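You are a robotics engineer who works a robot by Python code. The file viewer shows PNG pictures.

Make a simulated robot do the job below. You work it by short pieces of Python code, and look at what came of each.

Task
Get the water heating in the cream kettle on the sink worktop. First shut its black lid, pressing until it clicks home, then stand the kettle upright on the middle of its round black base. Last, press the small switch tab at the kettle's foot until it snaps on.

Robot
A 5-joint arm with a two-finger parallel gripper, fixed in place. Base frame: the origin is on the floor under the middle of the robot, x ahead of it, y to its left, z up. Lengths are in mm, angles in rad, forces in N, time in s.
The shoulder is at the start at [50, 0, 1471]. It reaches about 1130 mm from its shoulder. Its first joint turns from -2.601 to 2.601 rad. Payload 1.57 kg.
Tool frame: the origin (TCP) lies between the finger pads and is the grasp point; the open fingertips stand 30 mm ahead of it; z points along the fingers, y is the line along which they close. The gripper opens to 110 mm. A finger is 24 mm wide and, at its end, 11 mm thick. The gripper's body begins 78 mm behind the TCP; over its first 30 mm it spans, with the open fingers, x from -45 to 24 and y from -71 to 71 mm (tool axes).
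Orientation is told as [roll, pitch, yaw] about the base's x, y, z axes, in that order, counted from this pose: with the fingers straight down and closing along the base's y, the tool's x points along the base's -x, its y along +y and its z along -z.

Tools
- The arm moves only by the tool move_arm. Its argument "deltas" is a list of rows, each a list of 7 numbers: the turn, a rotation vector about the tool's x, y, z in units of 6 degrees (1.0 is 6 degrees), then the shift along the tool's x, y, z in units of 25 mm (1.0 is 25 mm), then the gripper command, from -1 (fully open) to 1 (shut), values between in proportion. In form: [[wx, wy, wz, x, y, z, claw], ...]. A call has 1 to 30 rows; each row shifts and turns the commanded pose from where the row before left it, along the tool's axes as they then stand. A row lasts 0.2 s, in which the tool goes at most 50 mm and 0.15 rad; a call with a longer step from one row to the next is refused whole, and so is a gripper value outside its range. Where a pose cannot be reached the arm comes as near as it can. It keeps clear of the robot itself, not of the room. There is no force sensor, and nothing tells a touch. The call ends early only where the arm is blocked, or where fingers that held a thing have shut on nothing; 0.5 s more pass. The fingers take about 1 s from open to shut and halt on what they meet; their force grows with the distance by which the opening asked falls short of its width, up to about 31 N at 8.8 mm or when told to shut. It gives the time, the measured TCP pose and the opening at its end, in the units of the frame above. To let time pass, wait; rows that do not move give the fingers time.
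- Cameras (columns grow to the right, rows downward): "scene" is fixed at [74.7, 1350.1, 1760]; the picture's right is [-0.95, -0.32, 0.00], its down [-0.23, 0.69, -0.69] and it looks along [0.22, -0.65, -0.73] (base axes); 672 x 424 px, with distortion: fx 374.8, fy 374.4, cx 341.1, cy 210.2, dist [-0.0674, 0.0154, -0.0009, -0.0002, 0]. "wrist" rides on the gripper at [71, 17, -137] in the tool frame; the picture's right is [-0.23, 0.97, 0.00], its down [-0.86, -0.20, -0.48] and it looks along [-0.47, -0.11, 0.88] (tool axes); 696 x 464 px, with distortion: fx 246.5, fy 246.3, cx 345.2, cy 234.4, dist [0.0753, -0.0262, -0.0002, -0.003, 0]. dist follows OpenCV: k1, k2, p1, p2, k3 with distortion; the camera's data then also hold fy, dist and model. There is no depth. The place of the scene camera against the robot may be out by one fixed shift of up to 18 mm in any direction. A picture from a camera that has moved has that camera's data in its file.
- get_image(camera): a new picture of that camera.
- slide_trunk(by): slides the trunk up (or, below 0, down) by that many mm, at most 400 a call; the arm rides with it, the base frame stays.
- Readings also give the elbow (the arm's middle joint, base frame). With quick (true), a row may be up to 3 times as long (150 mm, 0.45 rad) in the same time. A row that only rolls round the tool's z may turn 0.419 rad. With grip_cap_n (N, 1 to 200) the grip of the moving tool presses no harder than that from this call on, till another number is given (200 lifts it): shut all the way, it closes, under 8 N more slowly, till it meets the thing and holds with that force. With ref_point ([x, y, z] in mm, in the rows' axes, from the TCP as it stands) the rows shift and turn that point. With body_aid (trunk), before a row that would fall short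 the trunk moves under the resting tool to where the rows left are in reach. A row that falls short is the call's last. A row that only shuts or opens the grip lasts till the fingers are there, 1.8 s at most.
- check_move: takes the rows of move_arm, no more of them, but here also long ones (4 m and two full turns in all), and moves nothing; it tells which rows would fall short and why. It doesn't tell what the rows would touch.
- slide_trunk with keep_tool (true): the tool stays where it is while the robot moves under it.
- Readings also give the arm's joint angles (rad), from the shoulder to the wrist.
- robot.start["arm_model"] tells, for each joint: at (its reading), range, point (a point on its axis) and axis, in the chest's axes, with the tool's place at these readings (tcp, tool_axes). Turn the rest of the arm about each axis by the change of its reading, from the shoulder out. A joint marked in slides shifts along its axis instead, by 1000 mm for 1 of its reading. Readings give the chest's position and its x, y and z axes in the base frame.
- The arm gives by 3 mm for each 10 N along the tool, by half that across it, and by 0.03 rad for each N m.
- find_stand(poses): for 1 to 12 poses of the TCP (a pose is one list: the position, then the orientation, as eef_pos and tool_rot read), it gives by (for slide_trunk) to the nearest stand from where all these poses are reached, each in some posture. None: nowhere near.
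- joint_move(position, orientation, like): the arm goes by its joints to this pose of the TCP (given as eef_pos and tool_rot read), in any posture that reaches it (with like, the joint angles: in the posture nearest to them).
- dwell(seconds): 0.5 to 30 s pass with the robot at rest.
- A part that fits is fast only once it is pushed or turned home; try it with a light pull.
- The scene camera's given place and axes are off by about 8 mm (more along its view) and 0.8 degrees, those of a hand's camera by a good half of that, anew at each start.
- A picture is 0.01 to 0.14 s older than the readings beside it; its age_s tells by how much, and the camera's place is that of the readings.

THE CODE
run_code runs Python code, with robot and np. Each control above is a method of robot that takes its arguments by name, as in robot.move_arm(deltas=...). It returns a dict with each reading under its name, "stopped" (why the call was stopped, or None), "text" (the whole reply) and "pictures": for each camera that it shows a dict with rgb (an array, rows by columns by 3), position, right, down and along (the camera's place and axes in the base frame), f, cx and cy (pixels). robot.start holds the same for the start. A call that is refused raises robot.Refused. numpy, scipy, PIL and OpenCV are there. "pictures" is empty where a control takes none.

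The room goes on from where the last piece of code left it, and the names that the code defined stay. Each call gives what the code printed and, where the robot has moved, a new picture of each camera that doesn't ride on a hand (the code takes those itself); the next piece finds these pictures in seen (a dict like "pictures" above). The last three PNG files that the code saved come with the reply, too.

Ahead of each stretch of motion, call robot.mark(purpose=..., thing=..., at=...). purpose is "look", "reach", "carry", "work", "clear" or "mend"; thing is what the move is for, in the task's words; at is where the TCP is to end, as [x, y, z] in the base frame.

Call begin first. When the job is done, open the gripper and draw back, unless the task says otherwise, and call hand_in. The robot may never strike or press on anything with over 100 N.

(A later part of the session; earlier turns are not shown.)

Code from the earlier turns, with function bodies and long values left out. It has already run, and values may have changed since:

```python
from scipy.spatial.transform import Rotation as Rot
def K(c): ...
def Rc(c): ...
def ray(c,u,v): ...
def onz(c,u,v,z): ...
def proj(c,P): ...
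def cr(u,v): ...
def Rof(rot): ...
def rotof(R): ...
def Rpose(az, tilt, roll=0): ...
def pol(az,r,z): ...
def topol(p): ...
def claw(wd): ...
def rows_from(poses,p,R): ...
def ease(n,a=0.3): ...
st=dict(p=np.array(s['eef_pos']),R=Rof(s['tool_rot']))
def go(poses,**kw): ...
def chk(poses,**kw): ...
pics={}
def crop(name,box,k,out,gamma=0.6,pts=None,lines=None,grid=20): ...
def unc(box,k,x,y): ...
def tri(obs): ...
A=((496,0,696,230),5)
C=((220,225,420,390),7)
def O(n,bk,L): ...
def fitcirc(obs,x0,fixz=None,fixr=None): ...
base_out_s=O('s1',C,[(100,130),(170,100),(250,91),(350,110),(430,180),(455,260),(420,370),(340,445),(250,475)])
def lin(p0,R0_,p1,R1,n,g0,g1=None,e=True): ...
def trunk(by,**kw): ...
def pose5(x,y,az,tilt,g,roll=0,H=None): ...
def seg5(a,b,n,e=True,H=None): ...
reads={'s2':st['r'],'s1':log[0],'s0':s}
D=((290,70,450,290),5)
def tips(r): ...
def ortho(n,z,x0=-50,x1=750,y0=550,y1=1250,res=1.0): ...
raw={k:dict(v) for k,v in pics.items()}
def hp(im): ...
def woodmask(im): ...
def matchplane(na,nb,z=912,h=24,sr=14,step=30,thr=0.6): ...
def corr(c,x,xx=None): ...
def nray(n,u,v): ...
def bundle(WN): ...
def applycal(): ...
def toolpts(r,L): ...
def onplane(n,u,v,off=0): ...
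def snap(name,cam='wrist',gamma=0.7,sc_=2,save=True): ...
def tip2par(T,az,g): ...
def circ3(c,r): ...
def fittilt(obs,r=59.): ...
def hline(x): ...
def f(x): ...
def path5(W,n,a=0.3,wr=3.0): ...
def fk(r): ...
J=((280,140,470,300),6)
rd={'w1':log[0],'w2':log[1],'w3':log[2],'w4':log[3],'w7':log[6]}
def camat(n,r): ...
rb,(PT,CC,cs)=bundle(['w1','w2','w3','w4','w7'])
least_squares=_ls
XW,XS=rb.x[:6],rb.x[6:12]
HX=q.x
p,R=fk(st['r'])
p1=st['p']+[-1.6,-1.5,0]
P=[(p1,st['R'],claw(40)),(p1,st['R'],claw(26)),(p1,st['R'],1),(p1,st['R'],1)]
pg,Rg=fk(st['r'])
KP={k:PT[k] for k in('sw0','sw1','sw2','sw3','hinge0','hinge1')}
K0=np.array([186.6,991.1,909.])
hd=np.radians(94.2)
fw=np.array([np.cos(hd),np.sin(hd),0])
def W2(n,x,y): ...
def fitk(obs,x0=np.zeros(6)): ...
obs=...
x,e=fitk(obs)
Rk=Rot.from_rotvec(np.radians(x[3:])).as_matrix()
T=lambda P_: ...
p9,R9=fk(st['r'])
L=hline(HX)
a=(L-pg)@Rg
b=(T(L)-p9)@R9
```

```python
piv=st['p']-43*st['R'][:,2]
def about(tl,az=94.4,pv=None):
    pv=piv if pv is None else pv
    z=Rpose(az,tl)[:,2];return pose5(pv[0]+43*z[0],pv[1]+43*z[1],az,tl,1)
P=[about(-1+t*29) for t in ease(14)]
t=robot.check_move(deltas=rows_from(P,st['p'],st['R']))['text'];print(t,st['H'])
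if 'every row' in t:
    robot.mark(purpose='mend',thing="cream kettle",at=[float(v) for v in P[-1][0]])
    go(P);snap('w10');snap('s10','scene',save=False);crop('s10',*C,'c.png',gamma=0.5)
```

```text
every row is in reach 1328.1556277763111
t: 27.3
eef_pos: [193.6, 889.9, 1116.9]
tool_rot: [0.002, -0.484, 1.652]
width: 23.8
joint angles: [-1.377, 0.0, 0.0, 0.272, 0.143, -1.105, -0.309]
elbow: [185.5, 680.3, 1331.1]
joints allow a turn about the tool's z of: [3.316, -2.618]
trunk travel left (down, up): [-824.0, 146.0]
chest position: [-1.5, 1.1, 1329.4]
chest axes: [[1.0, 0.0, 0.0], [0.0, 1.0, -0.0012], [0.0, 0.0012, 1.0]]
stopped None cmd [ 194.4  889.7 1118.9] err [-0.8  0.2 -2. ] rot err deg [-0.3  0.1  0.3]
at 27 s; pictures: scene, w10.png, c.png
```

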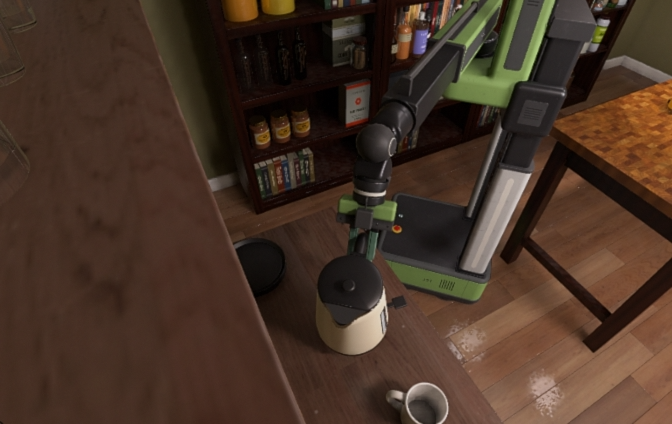

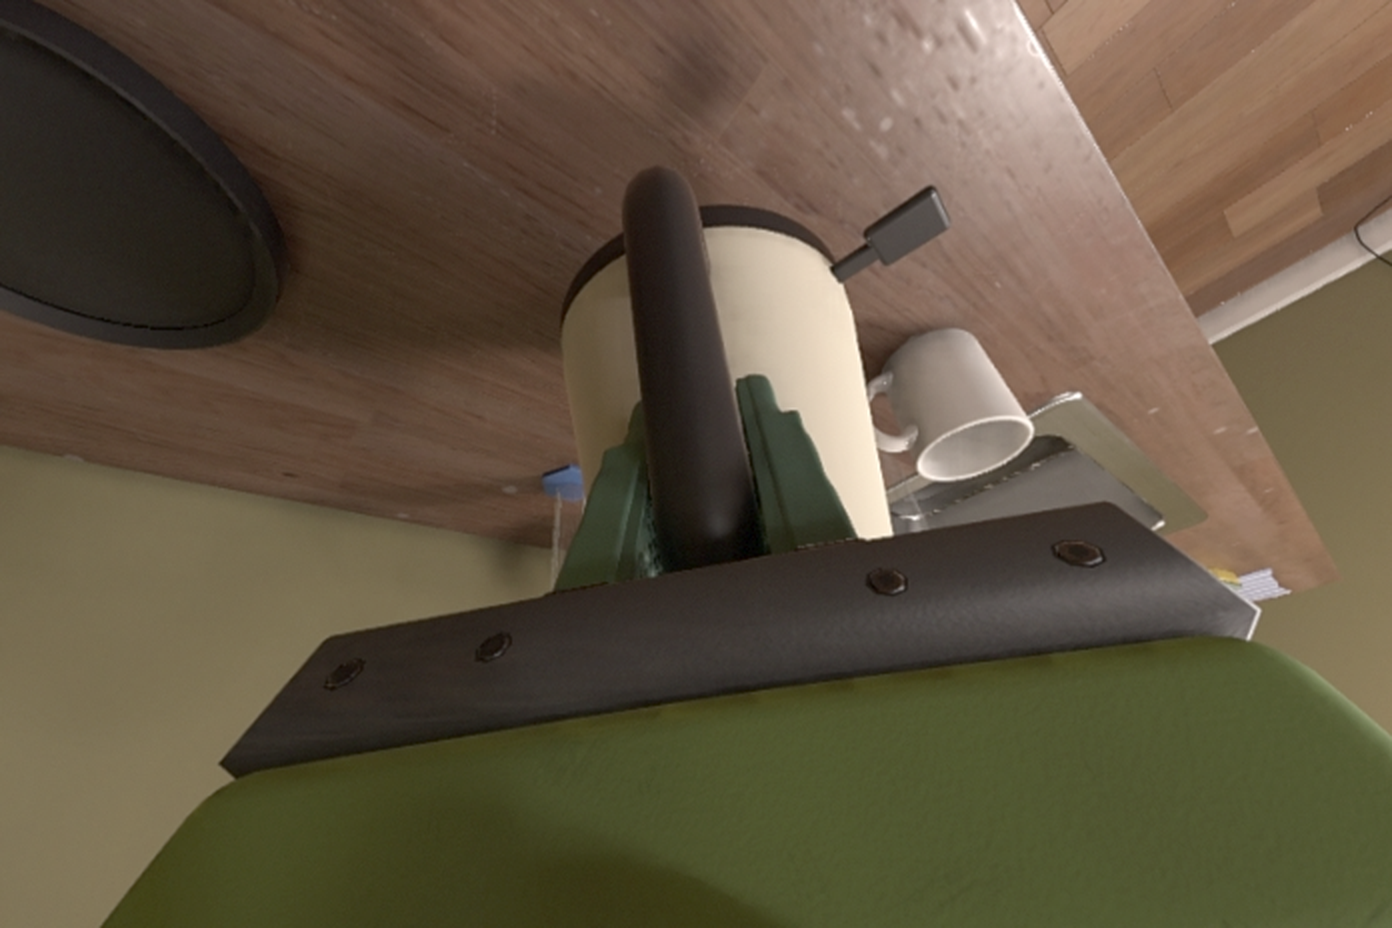

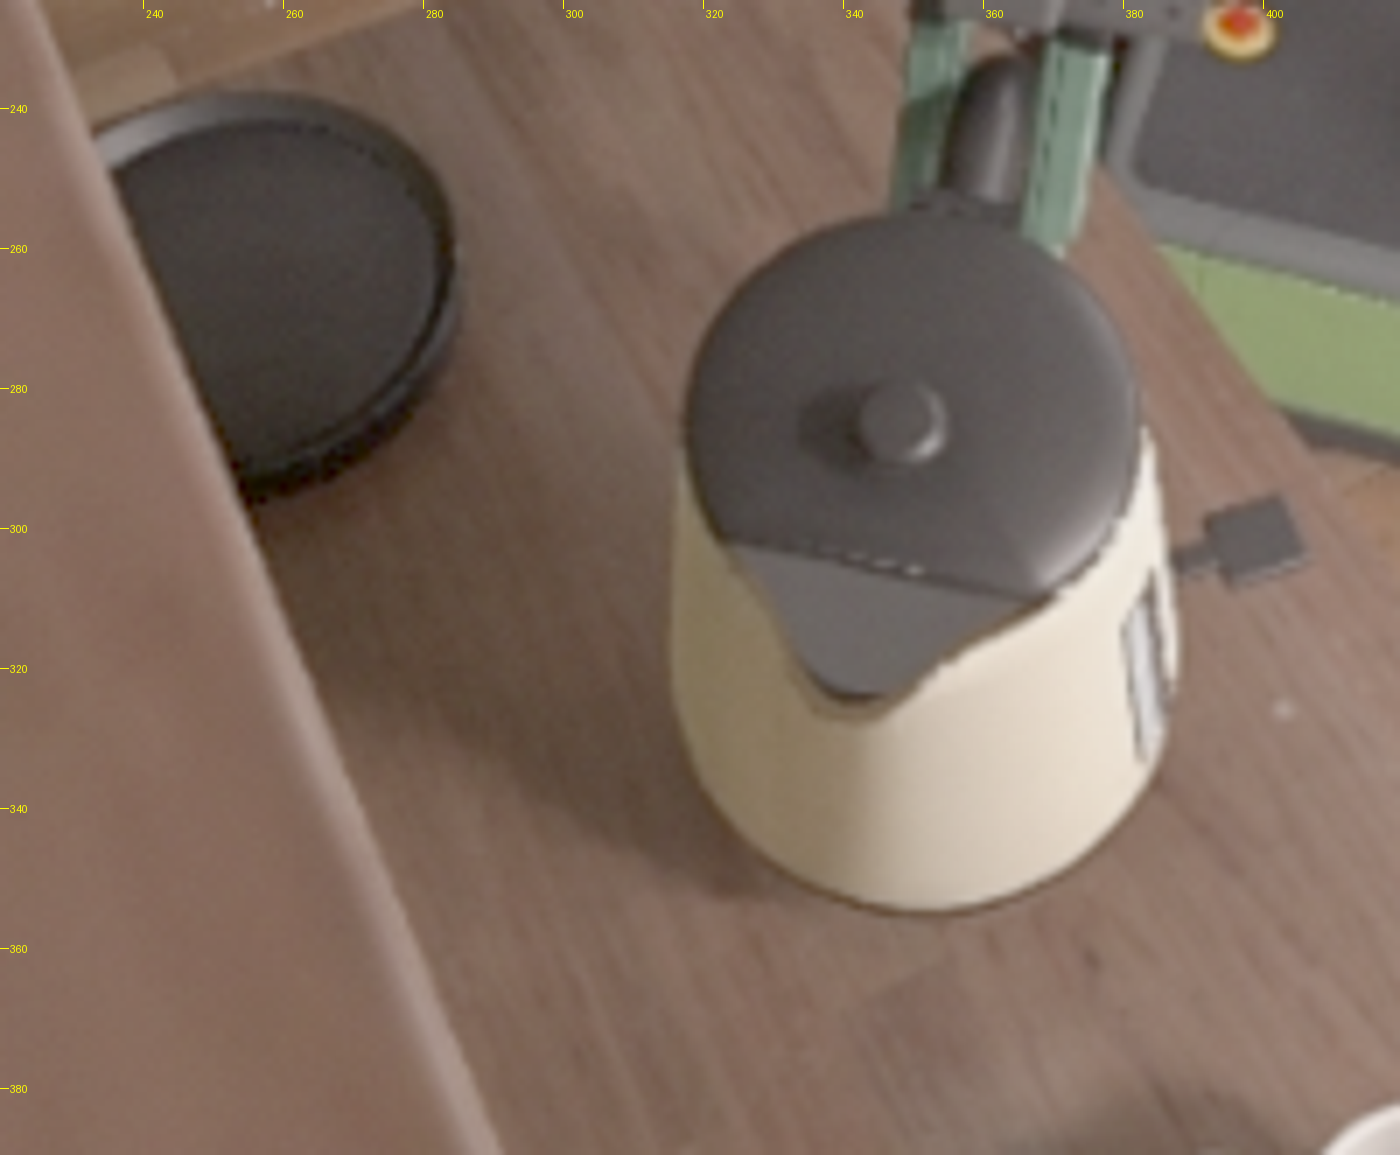

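```python
def fixcam(n):
    raw[n]=camat(n,reads[n]);pics[n]=corr(raw[n],XW)
fixcam('w10')
obs=[('sw0',W2('w10',934,186)),('sw1',W2('w10',949,226)),('sw2',W2('w10',887,266)),('sw3',W2('w10',866,232))]+list(zip(['sw0','sw1','sw2','sw3','knob','spout','l0','l1'],O('s10',C,[(1280,495),(1306,557),(1232,586),(1205,515),(903,424),(850,718),(724,541),(1040,600)])))
x,e=fitk(obs);print(x,e)
Rk=Rot.from_rotvec(np.radians(x[3:])).as_matrix()
print('front foot',T(K0+77*fw),'back',T(K0-77*fw))
p10,R10=fk(st['r']);b=(T(L)-p10)@R10
print(np.c_[L[:,2],a,b][110:160:6])
tipk=(p10+R10@[-12,12,30]-K0-x[:3])@Rk;print('tip r,z',np.hypot(*tipk[:2]),tipk[2])
M=((270,70,490,300),5)
crop('w10',*M,'b.png',gamma=0.45,pts=np.vstack([T(L[::4]),T(circ3(K0+[0,0,2],77))]))
crop('s10',*C,'c.png',gamma=0.5,pts=np.vstack([T(circ3(K0+[0,0,197],59)),T(circ3(K0+[0,0,2],78))]))
```

```text
[ -0.1 -30.9  64.7  -9.1  -0.2   0.4] [-1.1  1.9 -0.8 -0.7 -0.1 -2.6  0.9  1.2  1.1 -0.4  1.2 -0.   0.7 -0.8  0.8  0.1  0.1 -0.2  0.1 -0.1  0.3  0.1 -0.7 -0.3]
front foot [ 180.3 1035.9  961.5] back [192.7 884.4 985.9]
[[1041.5    2.1   -0.3  -10.3   22.7   -0.5  -19.4]
 [1053.2    1.8   -0.2  -22.    15.3   -0.6  -28.5]
 [1061.4    1.6   -0.2  -30.2   10.1   -0.6  -34.9]
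 [1068.3    0.3   -0.2  -37.1    4.8   -0.7  -39.6]
 [1074.6   -2.6   -0.2  -43.5   -1.4   -0.8  -42.8]
 [1080.1   -6.9   -0.2  -49.    -8.2   -0.8  -44.5]
 [1084.3  -12.4   -0.2  -53.3  -15.2   -0.9  -44.5]
 [1087.   -18.8   -0.2  -56.2  -22.    -0.9  -42.8]
 [1088.1  -25.7   -0.3  -57.4  -28.2   -0.9  -39.6]]
tip r,z 68.33174479993082 113.65208277502526
at 27 s; pictures: b.png, c.png
```

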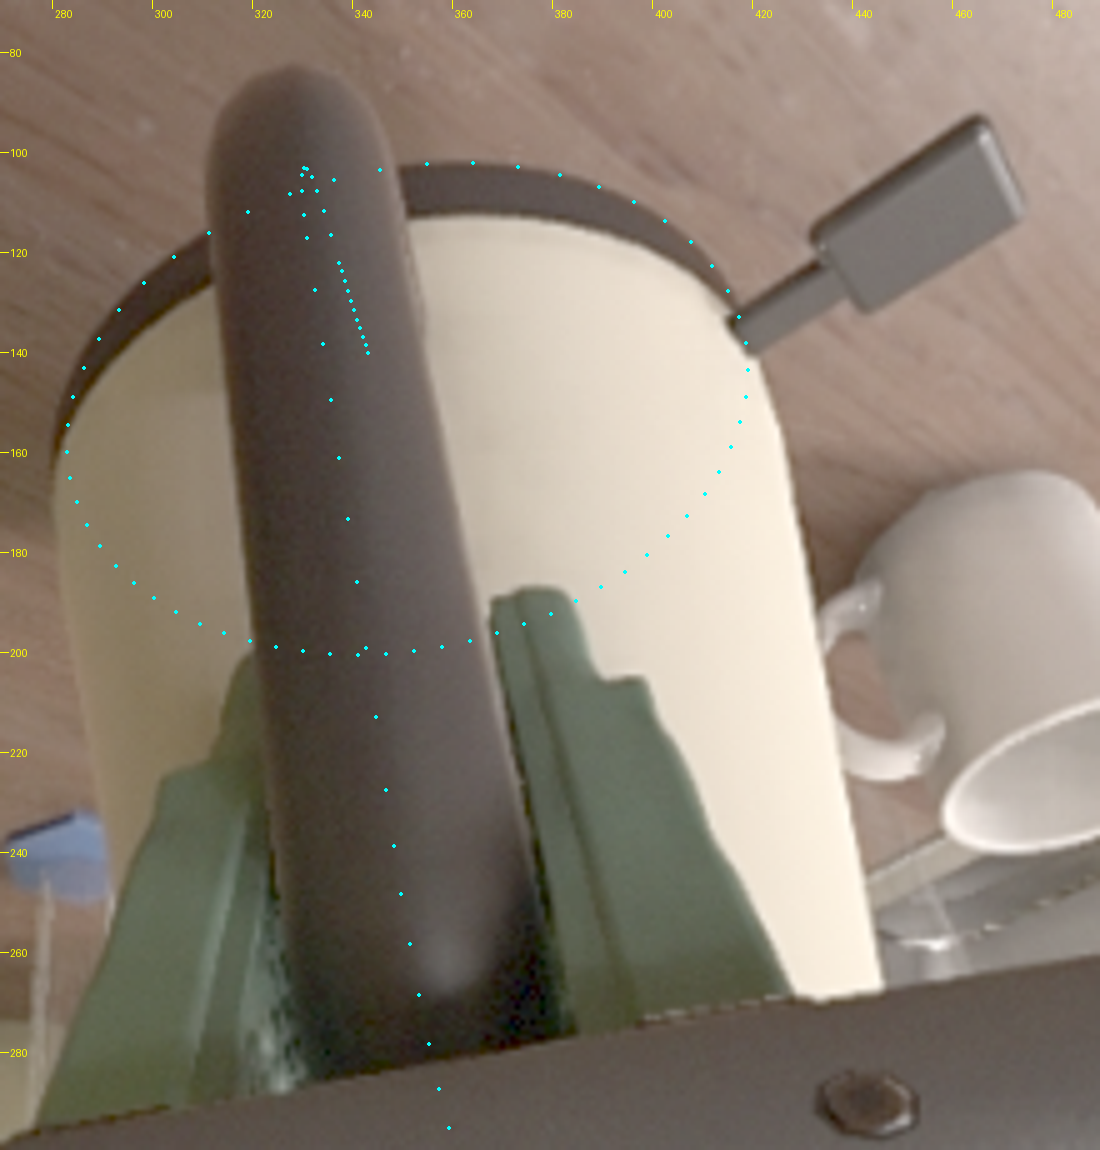

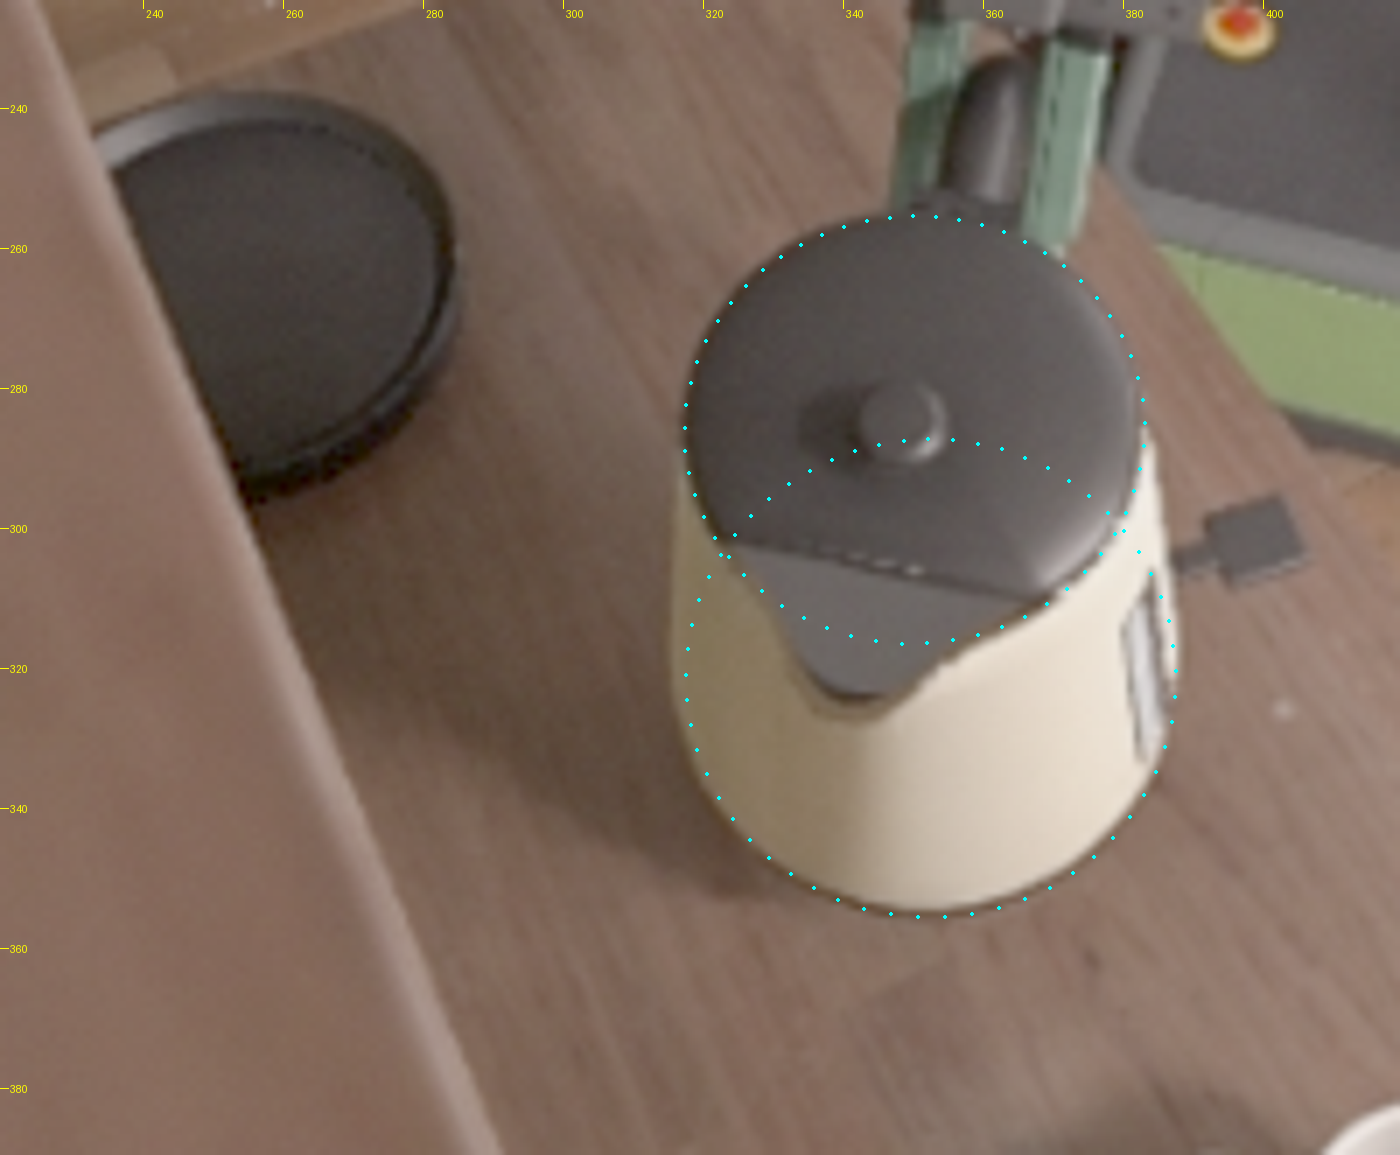

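```python
BC=np.array([493.6,866.2,923.6])
kin=R10.T@(K0+x[:3]-p10);Rin=R10.T@Rk   # kettle's foot middle and axes in the tool frame
from scipy.optimize import brentq
tl=brentq(lambda t:(Rpose(94.4,t)@Rin)[:,2]@fw,20,50);Rt=Rpose(94.4,tl)
pt=BC-Rt@kin;print(tl,(Rt@Rin)[:,2]*57.3,pt,p10-st['p'],np.degrees(rotof(R10)))
c0=st['p']+st['R']@kin
P=[]
for t in ease(18,0.35):
    tt=28+(tl+0.3-28)*min(1,np.sin(min(t/0.7,1)*np.pi/2));c=c0+(BC-c0)*t;q_=c-Rpose(94.4,tt)@kin+t*fw*1.0
    P.append(pose5(q_[0],q_[1],94.4,tt,1))
t=robot.check_move(deltas=rows_from(P,st['p'],st['R']))['text'];print(t)
if 'every row' in t:
    robot.mark(purpose='carry',thing="cream kettle",at=[float(v) for v in pt])
    go(P);snap('w11');fixcam('w11');snap('s11','scene',save=False)
    C2=((170,120,350,310),6);crop('s11',*C2,'c.png',gamma=0.5)
    p11,R11=fk(st['r']);print(p11+R11@kin,(R11@Rin)[:,2]*57.3)
    T11=lambda P_:p11+(kin+(np.array(P_)-K0)@Rin.T)@R11.T
    crop('w11',*M,'b.png',gamma=0.45,pts=np.vstack([T11(circ3(K0+[0,0,2],77)),T11([KP['sw%d'%i] for i in range(4)]),circ3(CC['b_out'][:3],89.5)]))
```

```text
36.883059539511585 [ 0.5  0.  57.3] [ 501.7  771.7 1054.1] [-1.1 -2.2 -1.3] [  0.1 -27.8  94.6]
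every row is in reach
t: 31.7
eef_pos: [501.2, 772.8, 1135.4]
tool_rot: [-0.004, -0.649, 1.653]
width: 23.8
joint angles: [-0.937, 0.0, 0.0, 0.258, 0.463, -1.094, -0.831]
elbow: [453.7, 546.2, 1325.3]
joints allow a turn about the tool's z of: [3.84, -2.094]
trunk travel left (down, up): [-824.0, 146.0]
chest position: [0.3, 2.1, 1327.9]
chest axes: [[1.0, 0.0, -0.0005], [0.0, 1.0, -0.0011], [0.0005, 0.0011, 1.0]]
stopped None cmd [ 501.6  772.  1139.3] err [-0.4  0.8 -3.9] rot err deg [ 0.  -0.2  0.2]
[ 490.7  866.  1009. ] [ 0.5 -0.4 57.3]
at 32 s; pictures: scene, w11.png, c.png, b.png
```

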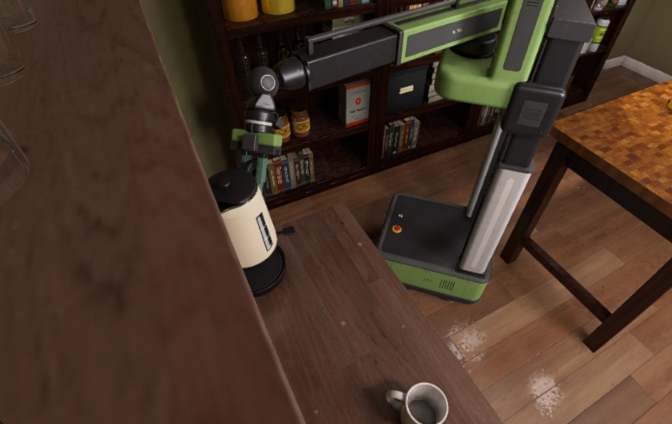

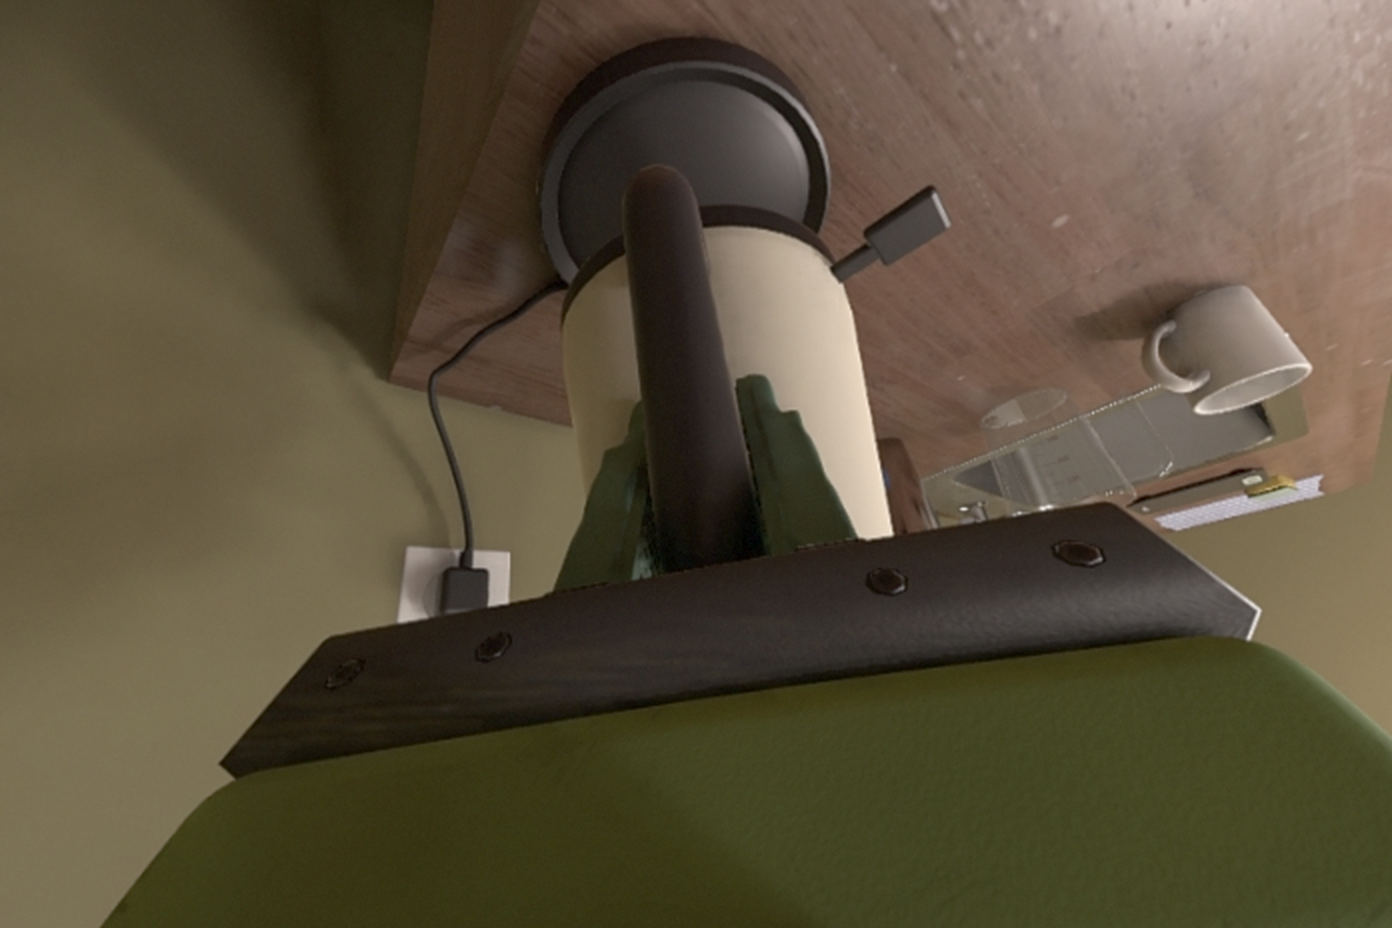

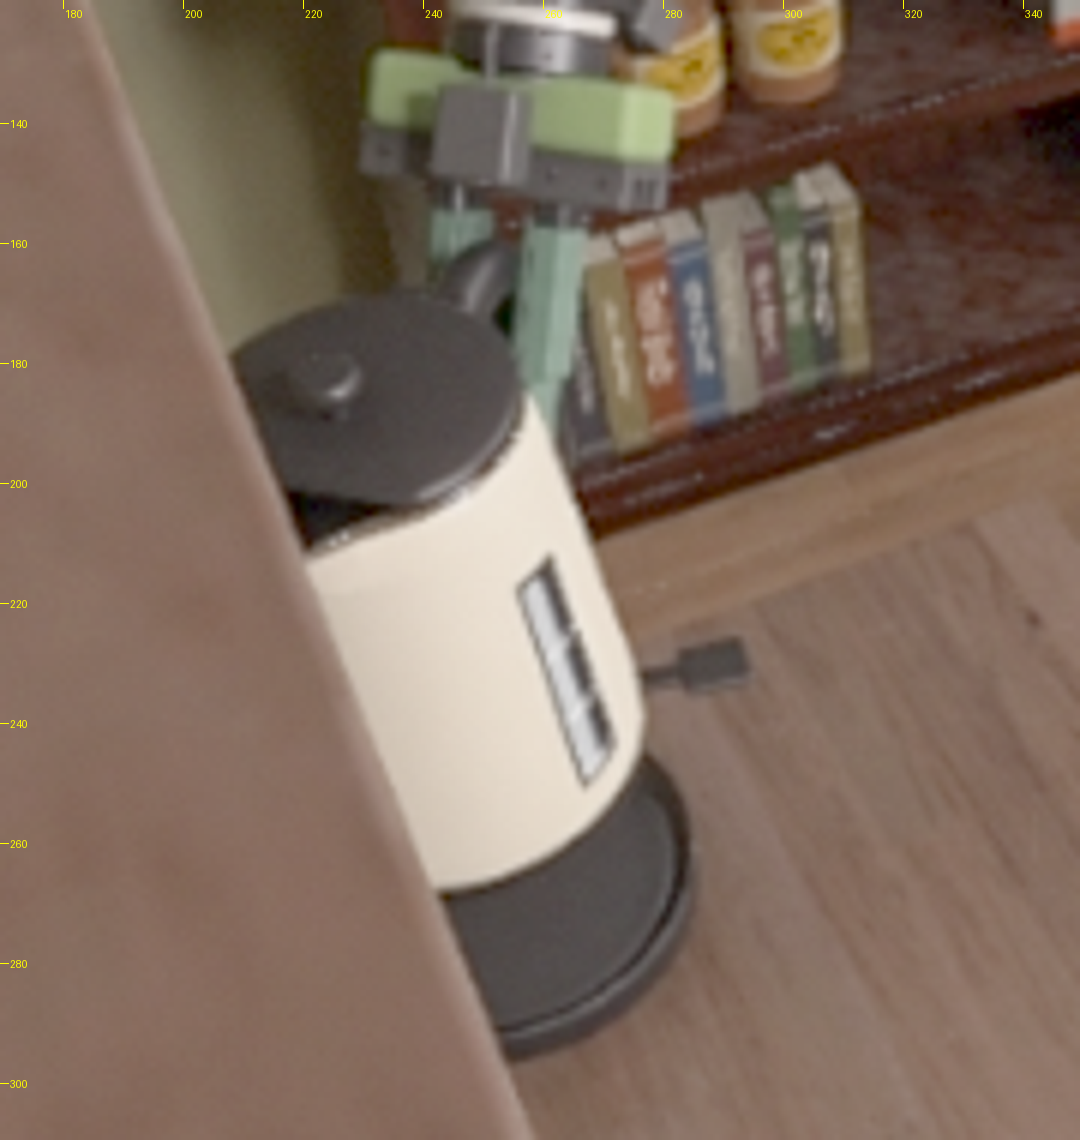

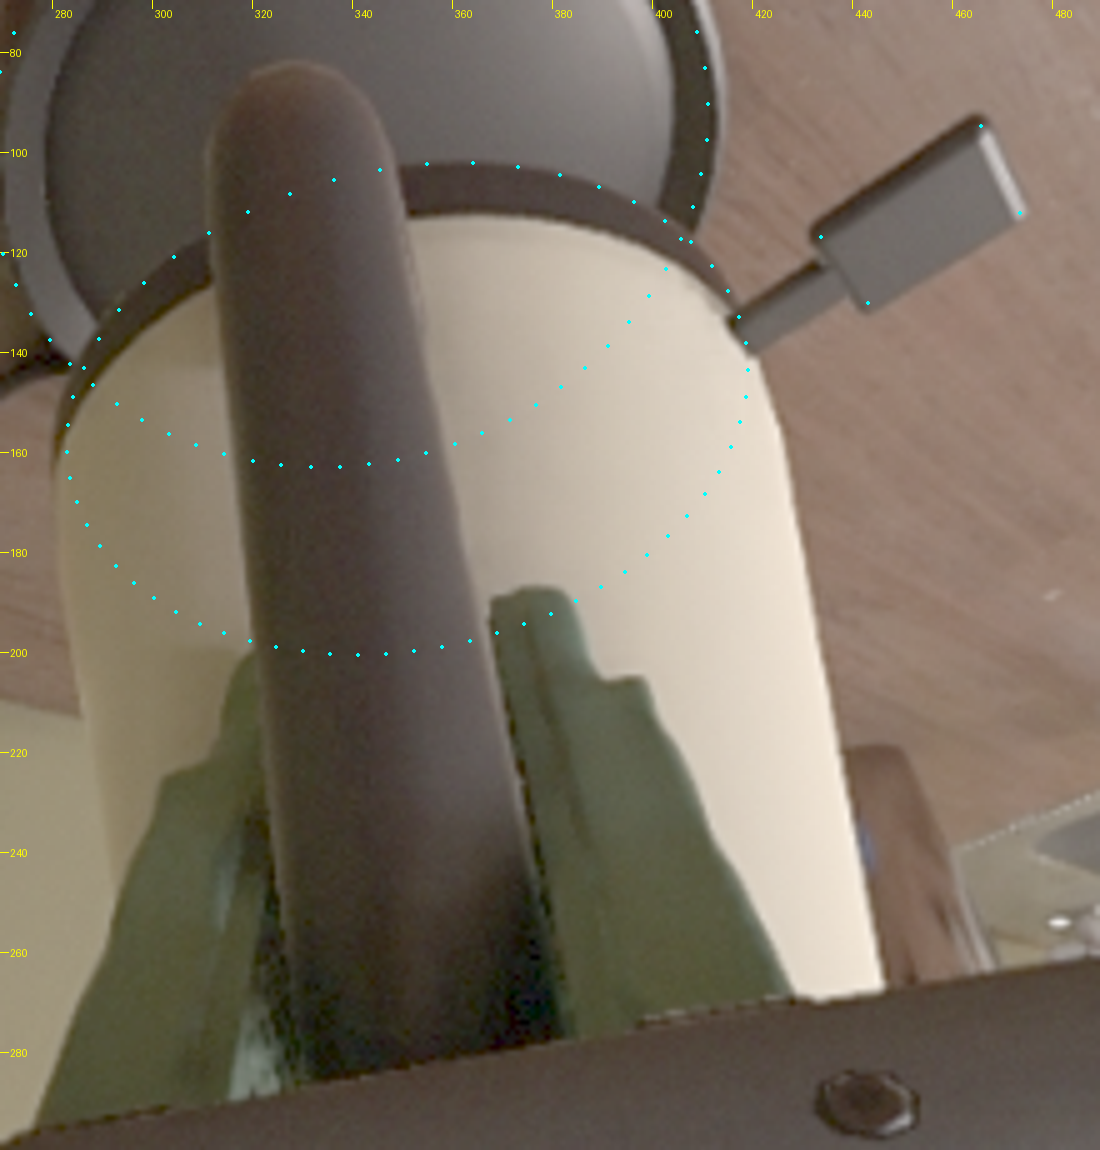

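```python
trunk(-68);snap('w12',save=False);fixcam('w12');snap('s12','scene',save=False)
N=((255,60,450,190),7)
p12,R12=fk(st['r']);print(p12+R12@kin,(R12@Rin)[:,2]*57.3)
crop('w12',*N,'b.png',gamma=0.45)
C3=((200,170,320,305),8);crop('s12',*C3,'c.png',gamma=0.5)
```

```text
t: 33.2
eef_pos: [499.5, 771.8, 1067.9]
tool_rot: [-0.004, -0.651, 1.655]
width: 23.8
joint angles: [-0.937, 0.0, 0.0, 0.258, 0.463, -1.093, -0.831]
elbow: [454.0, 546.2, 1260.0]
trunk travel left (down, up): [-756.0, 214.0]
chest position: [0.1, 2.3, 1258.9]
chest axes: [[1.0, 0.0, -0.0005], [0.0, 1.0, -0.0012], [0.0005, 0.0012, 1.0]]
stopped None cmd [ 501.6  772.  1071.3] err [-2.1 -0.2 -3.4] rot err deg [ 0.1 -0.2  0.3]
[491.  866.2 941.1] [ 0.4 -0.4 57.3]
at 33 s; pictures: scene, b.png, c.png
```

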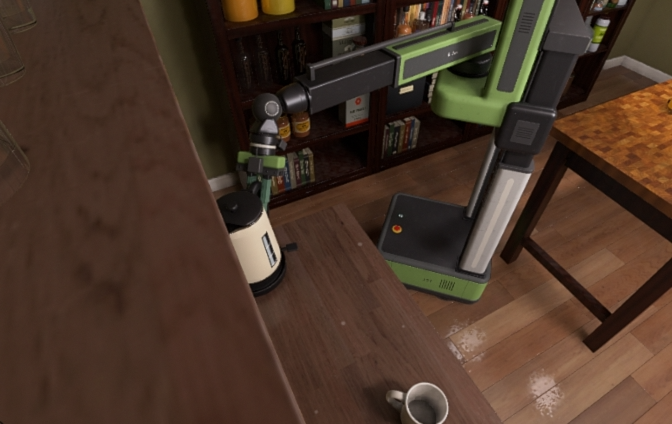

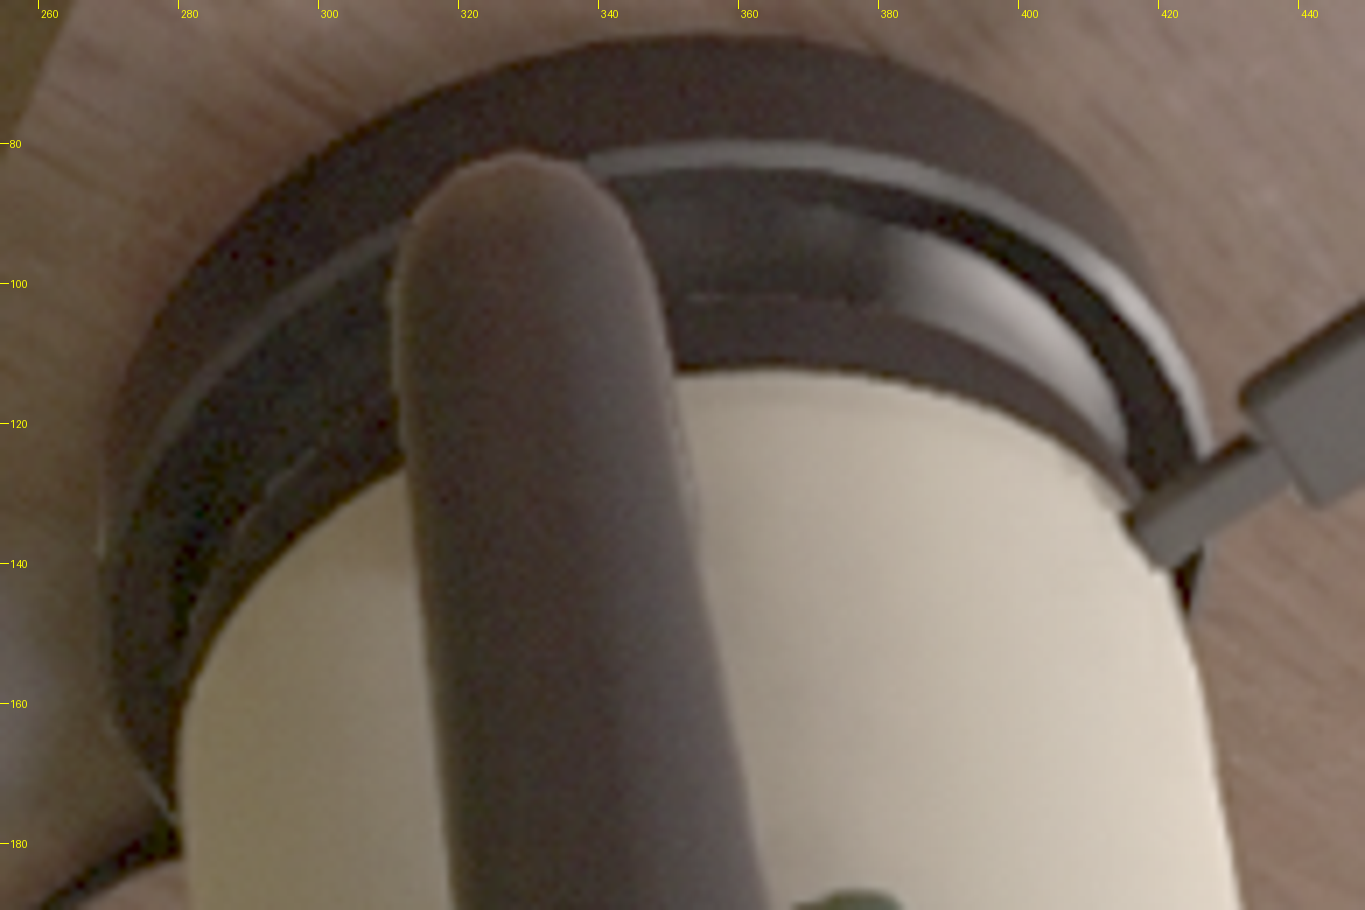

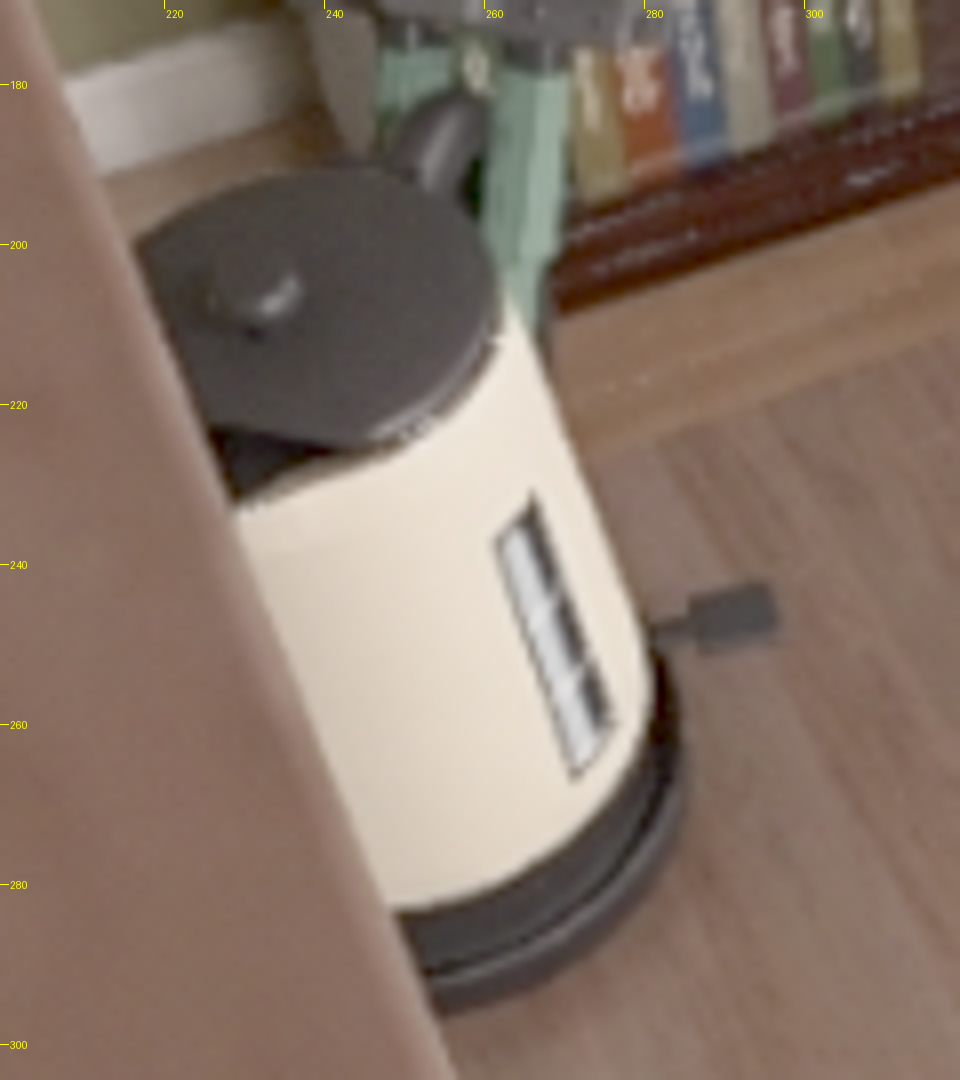

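```python
cream0=O('w3',D,[(105,335),(150,255),(205,207),(325,163),(400,160),(470,180),(520,212)])+O('w1',A,[(78,520),(110,440),(190,345),(295,255)])+O('w7',J,[(550,335),(610,338),(665,350)])+O('s8',C,[(700,965),(780,1036),(900,1067),(1020,1040),(1100,970)])
cr0,sd=fitcirc(cream0,[186,991,920,79]);print('cream edge at start',cr0,sd)
bw=O('w12',N,[(600,152),(740,138),(900,160),(1050,230),(1160,335),(1210,440),(1203,580),(380,228),(250,322),(160,425),(103,580),(120,730)])
bb=O('w12',N,[(140,345),(260,195),(450,85),(700,33),(900,60),(1050,150)])
print('base rim w12',fitcirc(bw,[493,866,931,90],fixz=930.8),'bottom',fitcirc(bb,[493,866,909,88],fixz=908.9,fixr=88.3))
print('base rim scene',fitcirc(base_out_s,[493,866,931,90],fixz=930.8,fixr=89.5))
cw=O('w12',N,[(182,715),(230,610),(310,530),(400,468),(680,375),(800,369),(930,388),(1040,432),(1110,485)])
cs_=O('s12',C3,[(400,912),(470,902),(540,868),(600,815),(640,750)])
print('cream both',fitcirc(cw+cs_,[493,866,952,79]))
print('cream w',fitcirc(cw,[493,866,952,79],fixz=cr0[2]+32.1,fixr=cr0[3]),'s',fitcirc(cs_,[493,866,952,79],fixz=cr0[2]+32.1,fixr=cr0[3]))
print('foot w',fitcirc(O('w12',N,[(195,610),(270,490),(330,440),(690,298),(800,297),(920,322),(1030,380),(1110,455)]),[493,866,943,77],fixz=942.9))
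```

```text
cream edge at start [186.8 991.2 924.   79.1] 0.7
base rim w12 (array([492.2, 868.5, 931. ,  90.9]), np.float64(0.31)) bottom (array([492.5, 866.6, 909. ,  88. ]), np.float64(0.52))
base rim scene (array([495.1, 867. , 931. ,  90. ]), np.float64(1.5))
cream both (array([491.9, 866.6, 958. ,  80. ]), np.float64(0.51))
cream w (array([492.3, 866.9, 952. ,  79. ]), np.float64(0.34)) s (array([491.2, 865.5, 952. ,  79. ]), np.float64(0.62))
foot w (array([492.5, 866.9, 943. ,  78.4]), np.float64(0.3))
at 33 s; pictures: none, as the robot has not moved
```

```python
trunk(-20);snap('w13',save=False);fixcam('w13');snap('s13','scene',save=False)
p13,R13=fk(st['r']);print(p13+R13@kin,(R13@Rin)[:,2]*57.3)
crop('w13',*N,'b.png',gamma=0.45);crop('s13',*C3,'c.png',gamma=0.5)
```

```text
t: 34.1
eef_pos: [499.4, 769.5, 1051.8]
tool_rot: [-0.003, -0.668, 1.652]
width: 23.8
joint angles: [-0.932, 0.0, 0.0, 0.255, 0.476, -1.084, -0.838]
elbow: [452.8, 542.5, 1237.4]
trunk travel left (down, up): [-736.0, 234.0]
chest position: [-0.5, -0.6, 1238.8]
chest axes: [[1.0, 0.0, 0.0005], [0.0, 1.0, 0.0008], [-0.0005, -0.0008, 1.0]]
stopped None cmd [ 501.6  772.  1051.3] err [-2.2 -2.5  0.5] rot err deg [ 1.1 -0.   0.1]
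[493.1 866.8 926.9] [ 0.4 -1.4 57.3]
at 34 s; pictures: scene, b.png, c.png
```

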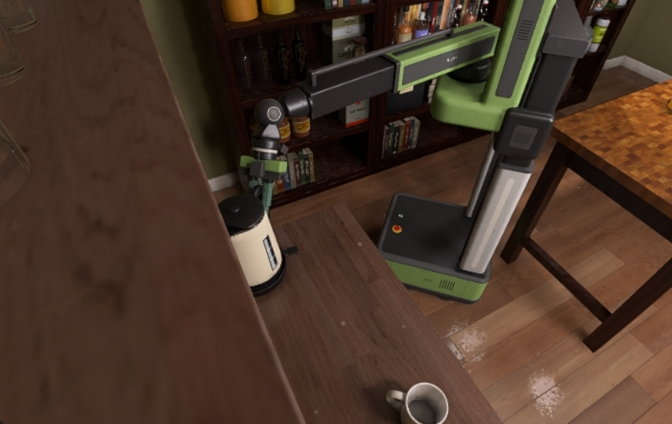

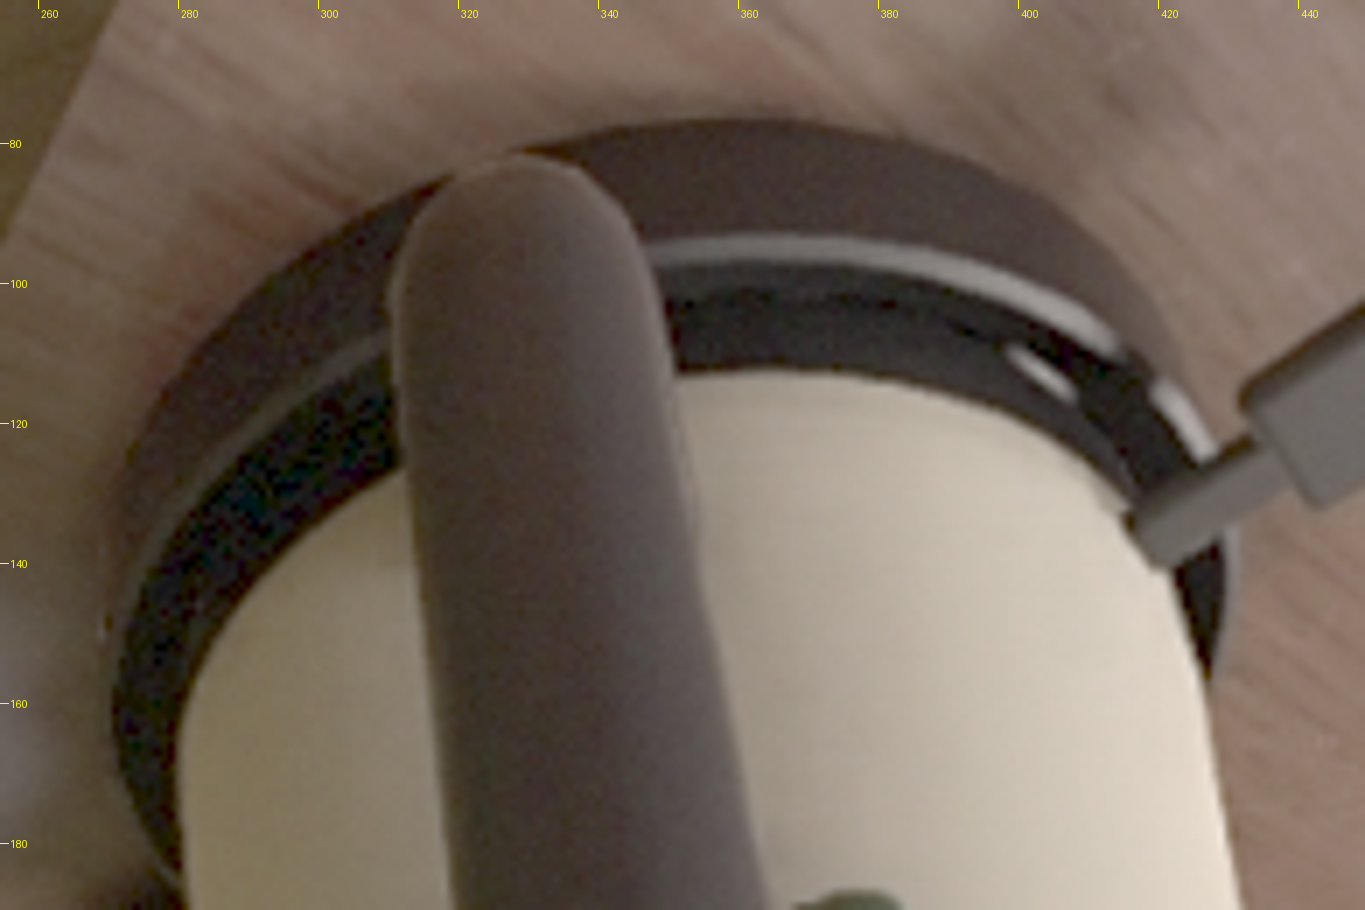

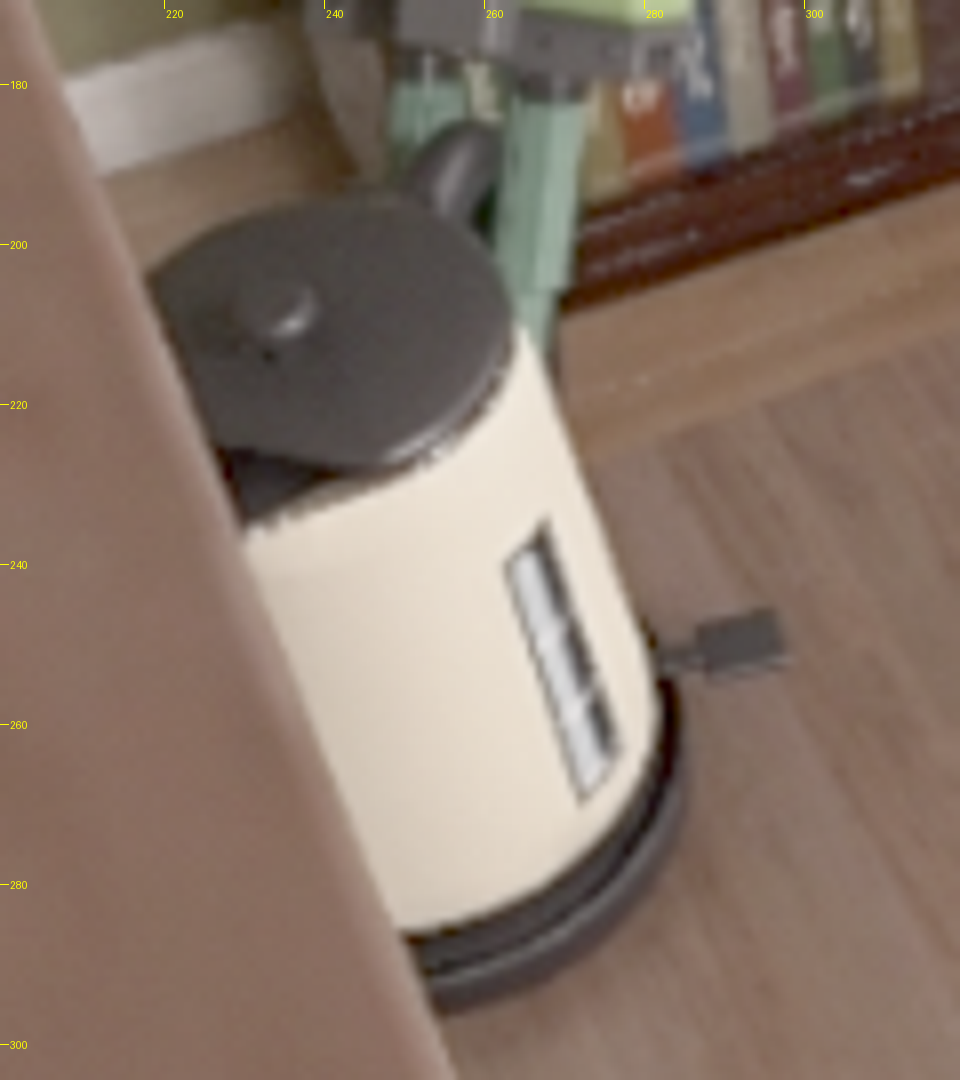

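```python
def around(az,rt,tilt,g):  # TCP rt mm from the kettle's axis, heading az towards it
    a=np.radians(az);return [BC[0]-rt*np.cos(a),BC[1]-rt*np.sin(a),az,tilt,g]
tl0=tl+0.3;g=claw(50)
p0=st['p'].copy()
W1=[[p0[0],p0[1],94.4,tl0,g],[*(p0-fw*45)[:2],94.4,tl0,g],[*(p0-fw*88)[:2],94.4,tl0,g],around(84,192,36,g),around(68,182,32,claw(30)),around(50,150,25,1),around(35,112,18,1)]
P=[pose5(*W1[0])]+path5(W1,19,a=0.22,wr=2.0)
rows=np.array(rows_from(P,st['p'],st['R']));print(np.linalg.norm(rows[:,:3],axis=1)*6)
Hn=L-K0+BC+[0,0,1]
cl=[]
for p,R,gg in P:
    h=(1-gg)*27.5
    Fp=p+np.array([[x_,s_*y_,z_] for x_ in(-12,0,12) for y_ in(h,h+14) for s_ in(-1,1) for z_ in np.linspace(-78,30,12)]+[[x_,y_,-78] for x_ in(-45,24) for y_ in np.linspace(-71,71,9)])@R.T
    cl.append((np.linalg.norm(Fp[:,None]-Hn[None],axis=2).min()-12.3,(np.hypot(*(Fp-BC)[:,:2].T)-(79-(Fp[:,2]-939)*0.107)).min()))
print(np.array(cl).T)
print(robot.check_move(deltas=rows.tolist())['text'],P[-1][0]+P[-1][1]@[12,0,30])
```

```text
[0.  0.  0.  0.  0.  0.  0.1 4.7 6.4 5.4 5.5 5.5 5.5 5.5 5.6 5.6 5.3 3.9 2.6 1.2]
[[11.7 11.6 11.7 11.7 11.8 15.8 26.5 26.7 29.2 30.7 33.  39.1 47.7 59.  53.7 45.8 39.4 35.3 32.9 31.7]
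 [ 2.3  6.7 15.8 30.  49.3 73.5 88.8 94.3 97.6 95.8 91.  85.6 78.3 69.1 58.7 46.8 35.4 26.7 20.7 17.8]]
every row is in reach [400.1 800.7 982.5]
at 34 s; pictures: scene
```

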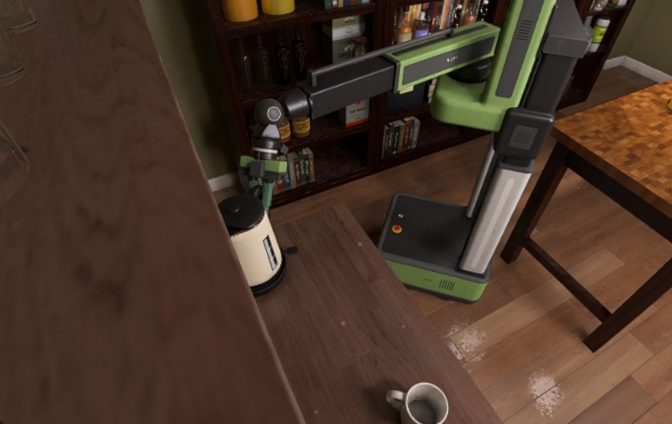

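```python
robot.mark(purpose='clear',thing="cream kettle",at=[float(v) for v in P[0][0]])
go(P[:1]);snap('w14',save=False);fixcam('w14');snap('s14','scene',save=False)
crop('w14',(255,60,485,300),5,'b.png',gamma=0.45,pts=np.vstack([Hn[::4],circ3(BC+[0,0,15.5],79.1),circ3(BC+[0,0,7.2],90),[KP['sw%d'%i]-K0+BC for i in range(4)]]))
crop('s14',*C3,'c.png',gamma=0.5,pts=np.vstack([circ3(BC+[0,0,15.5],79.1),[KP[k]-K0+BC for k in KP],circ3(BC+[0,0,197],59)]))
```

```text
t: 35.0
eef_pos: [498.8, 771.8, 1050.7]
tool_rot: [0.001, -0.65, 1.647]
width: 49.9
joint angles: [-0.937, 0.0, 0.0, 0.26, 0.461, -1.096, -0.826]
elbow: [451.7, 547.7, 1242.8]
joints allow a turn about the tool's z of: [3.84, -2.094]
trunk travel left (down, up): [-736.0, 234.0]
chest position: [-0.4, 0.2, 1241.0]
chest axes: [[1.0, 0.0, 0.0], [0.0, 1.0, -0.0003], [0.0, 0.0003, 1.0]]
stopped None cmd [ 501.6  772.  1051.3] err [-2.8 -0.2 -0.6] rot err deg [0.1 0.1 0. ]
at 35 s; pictures: scene, b.png, c.png
```

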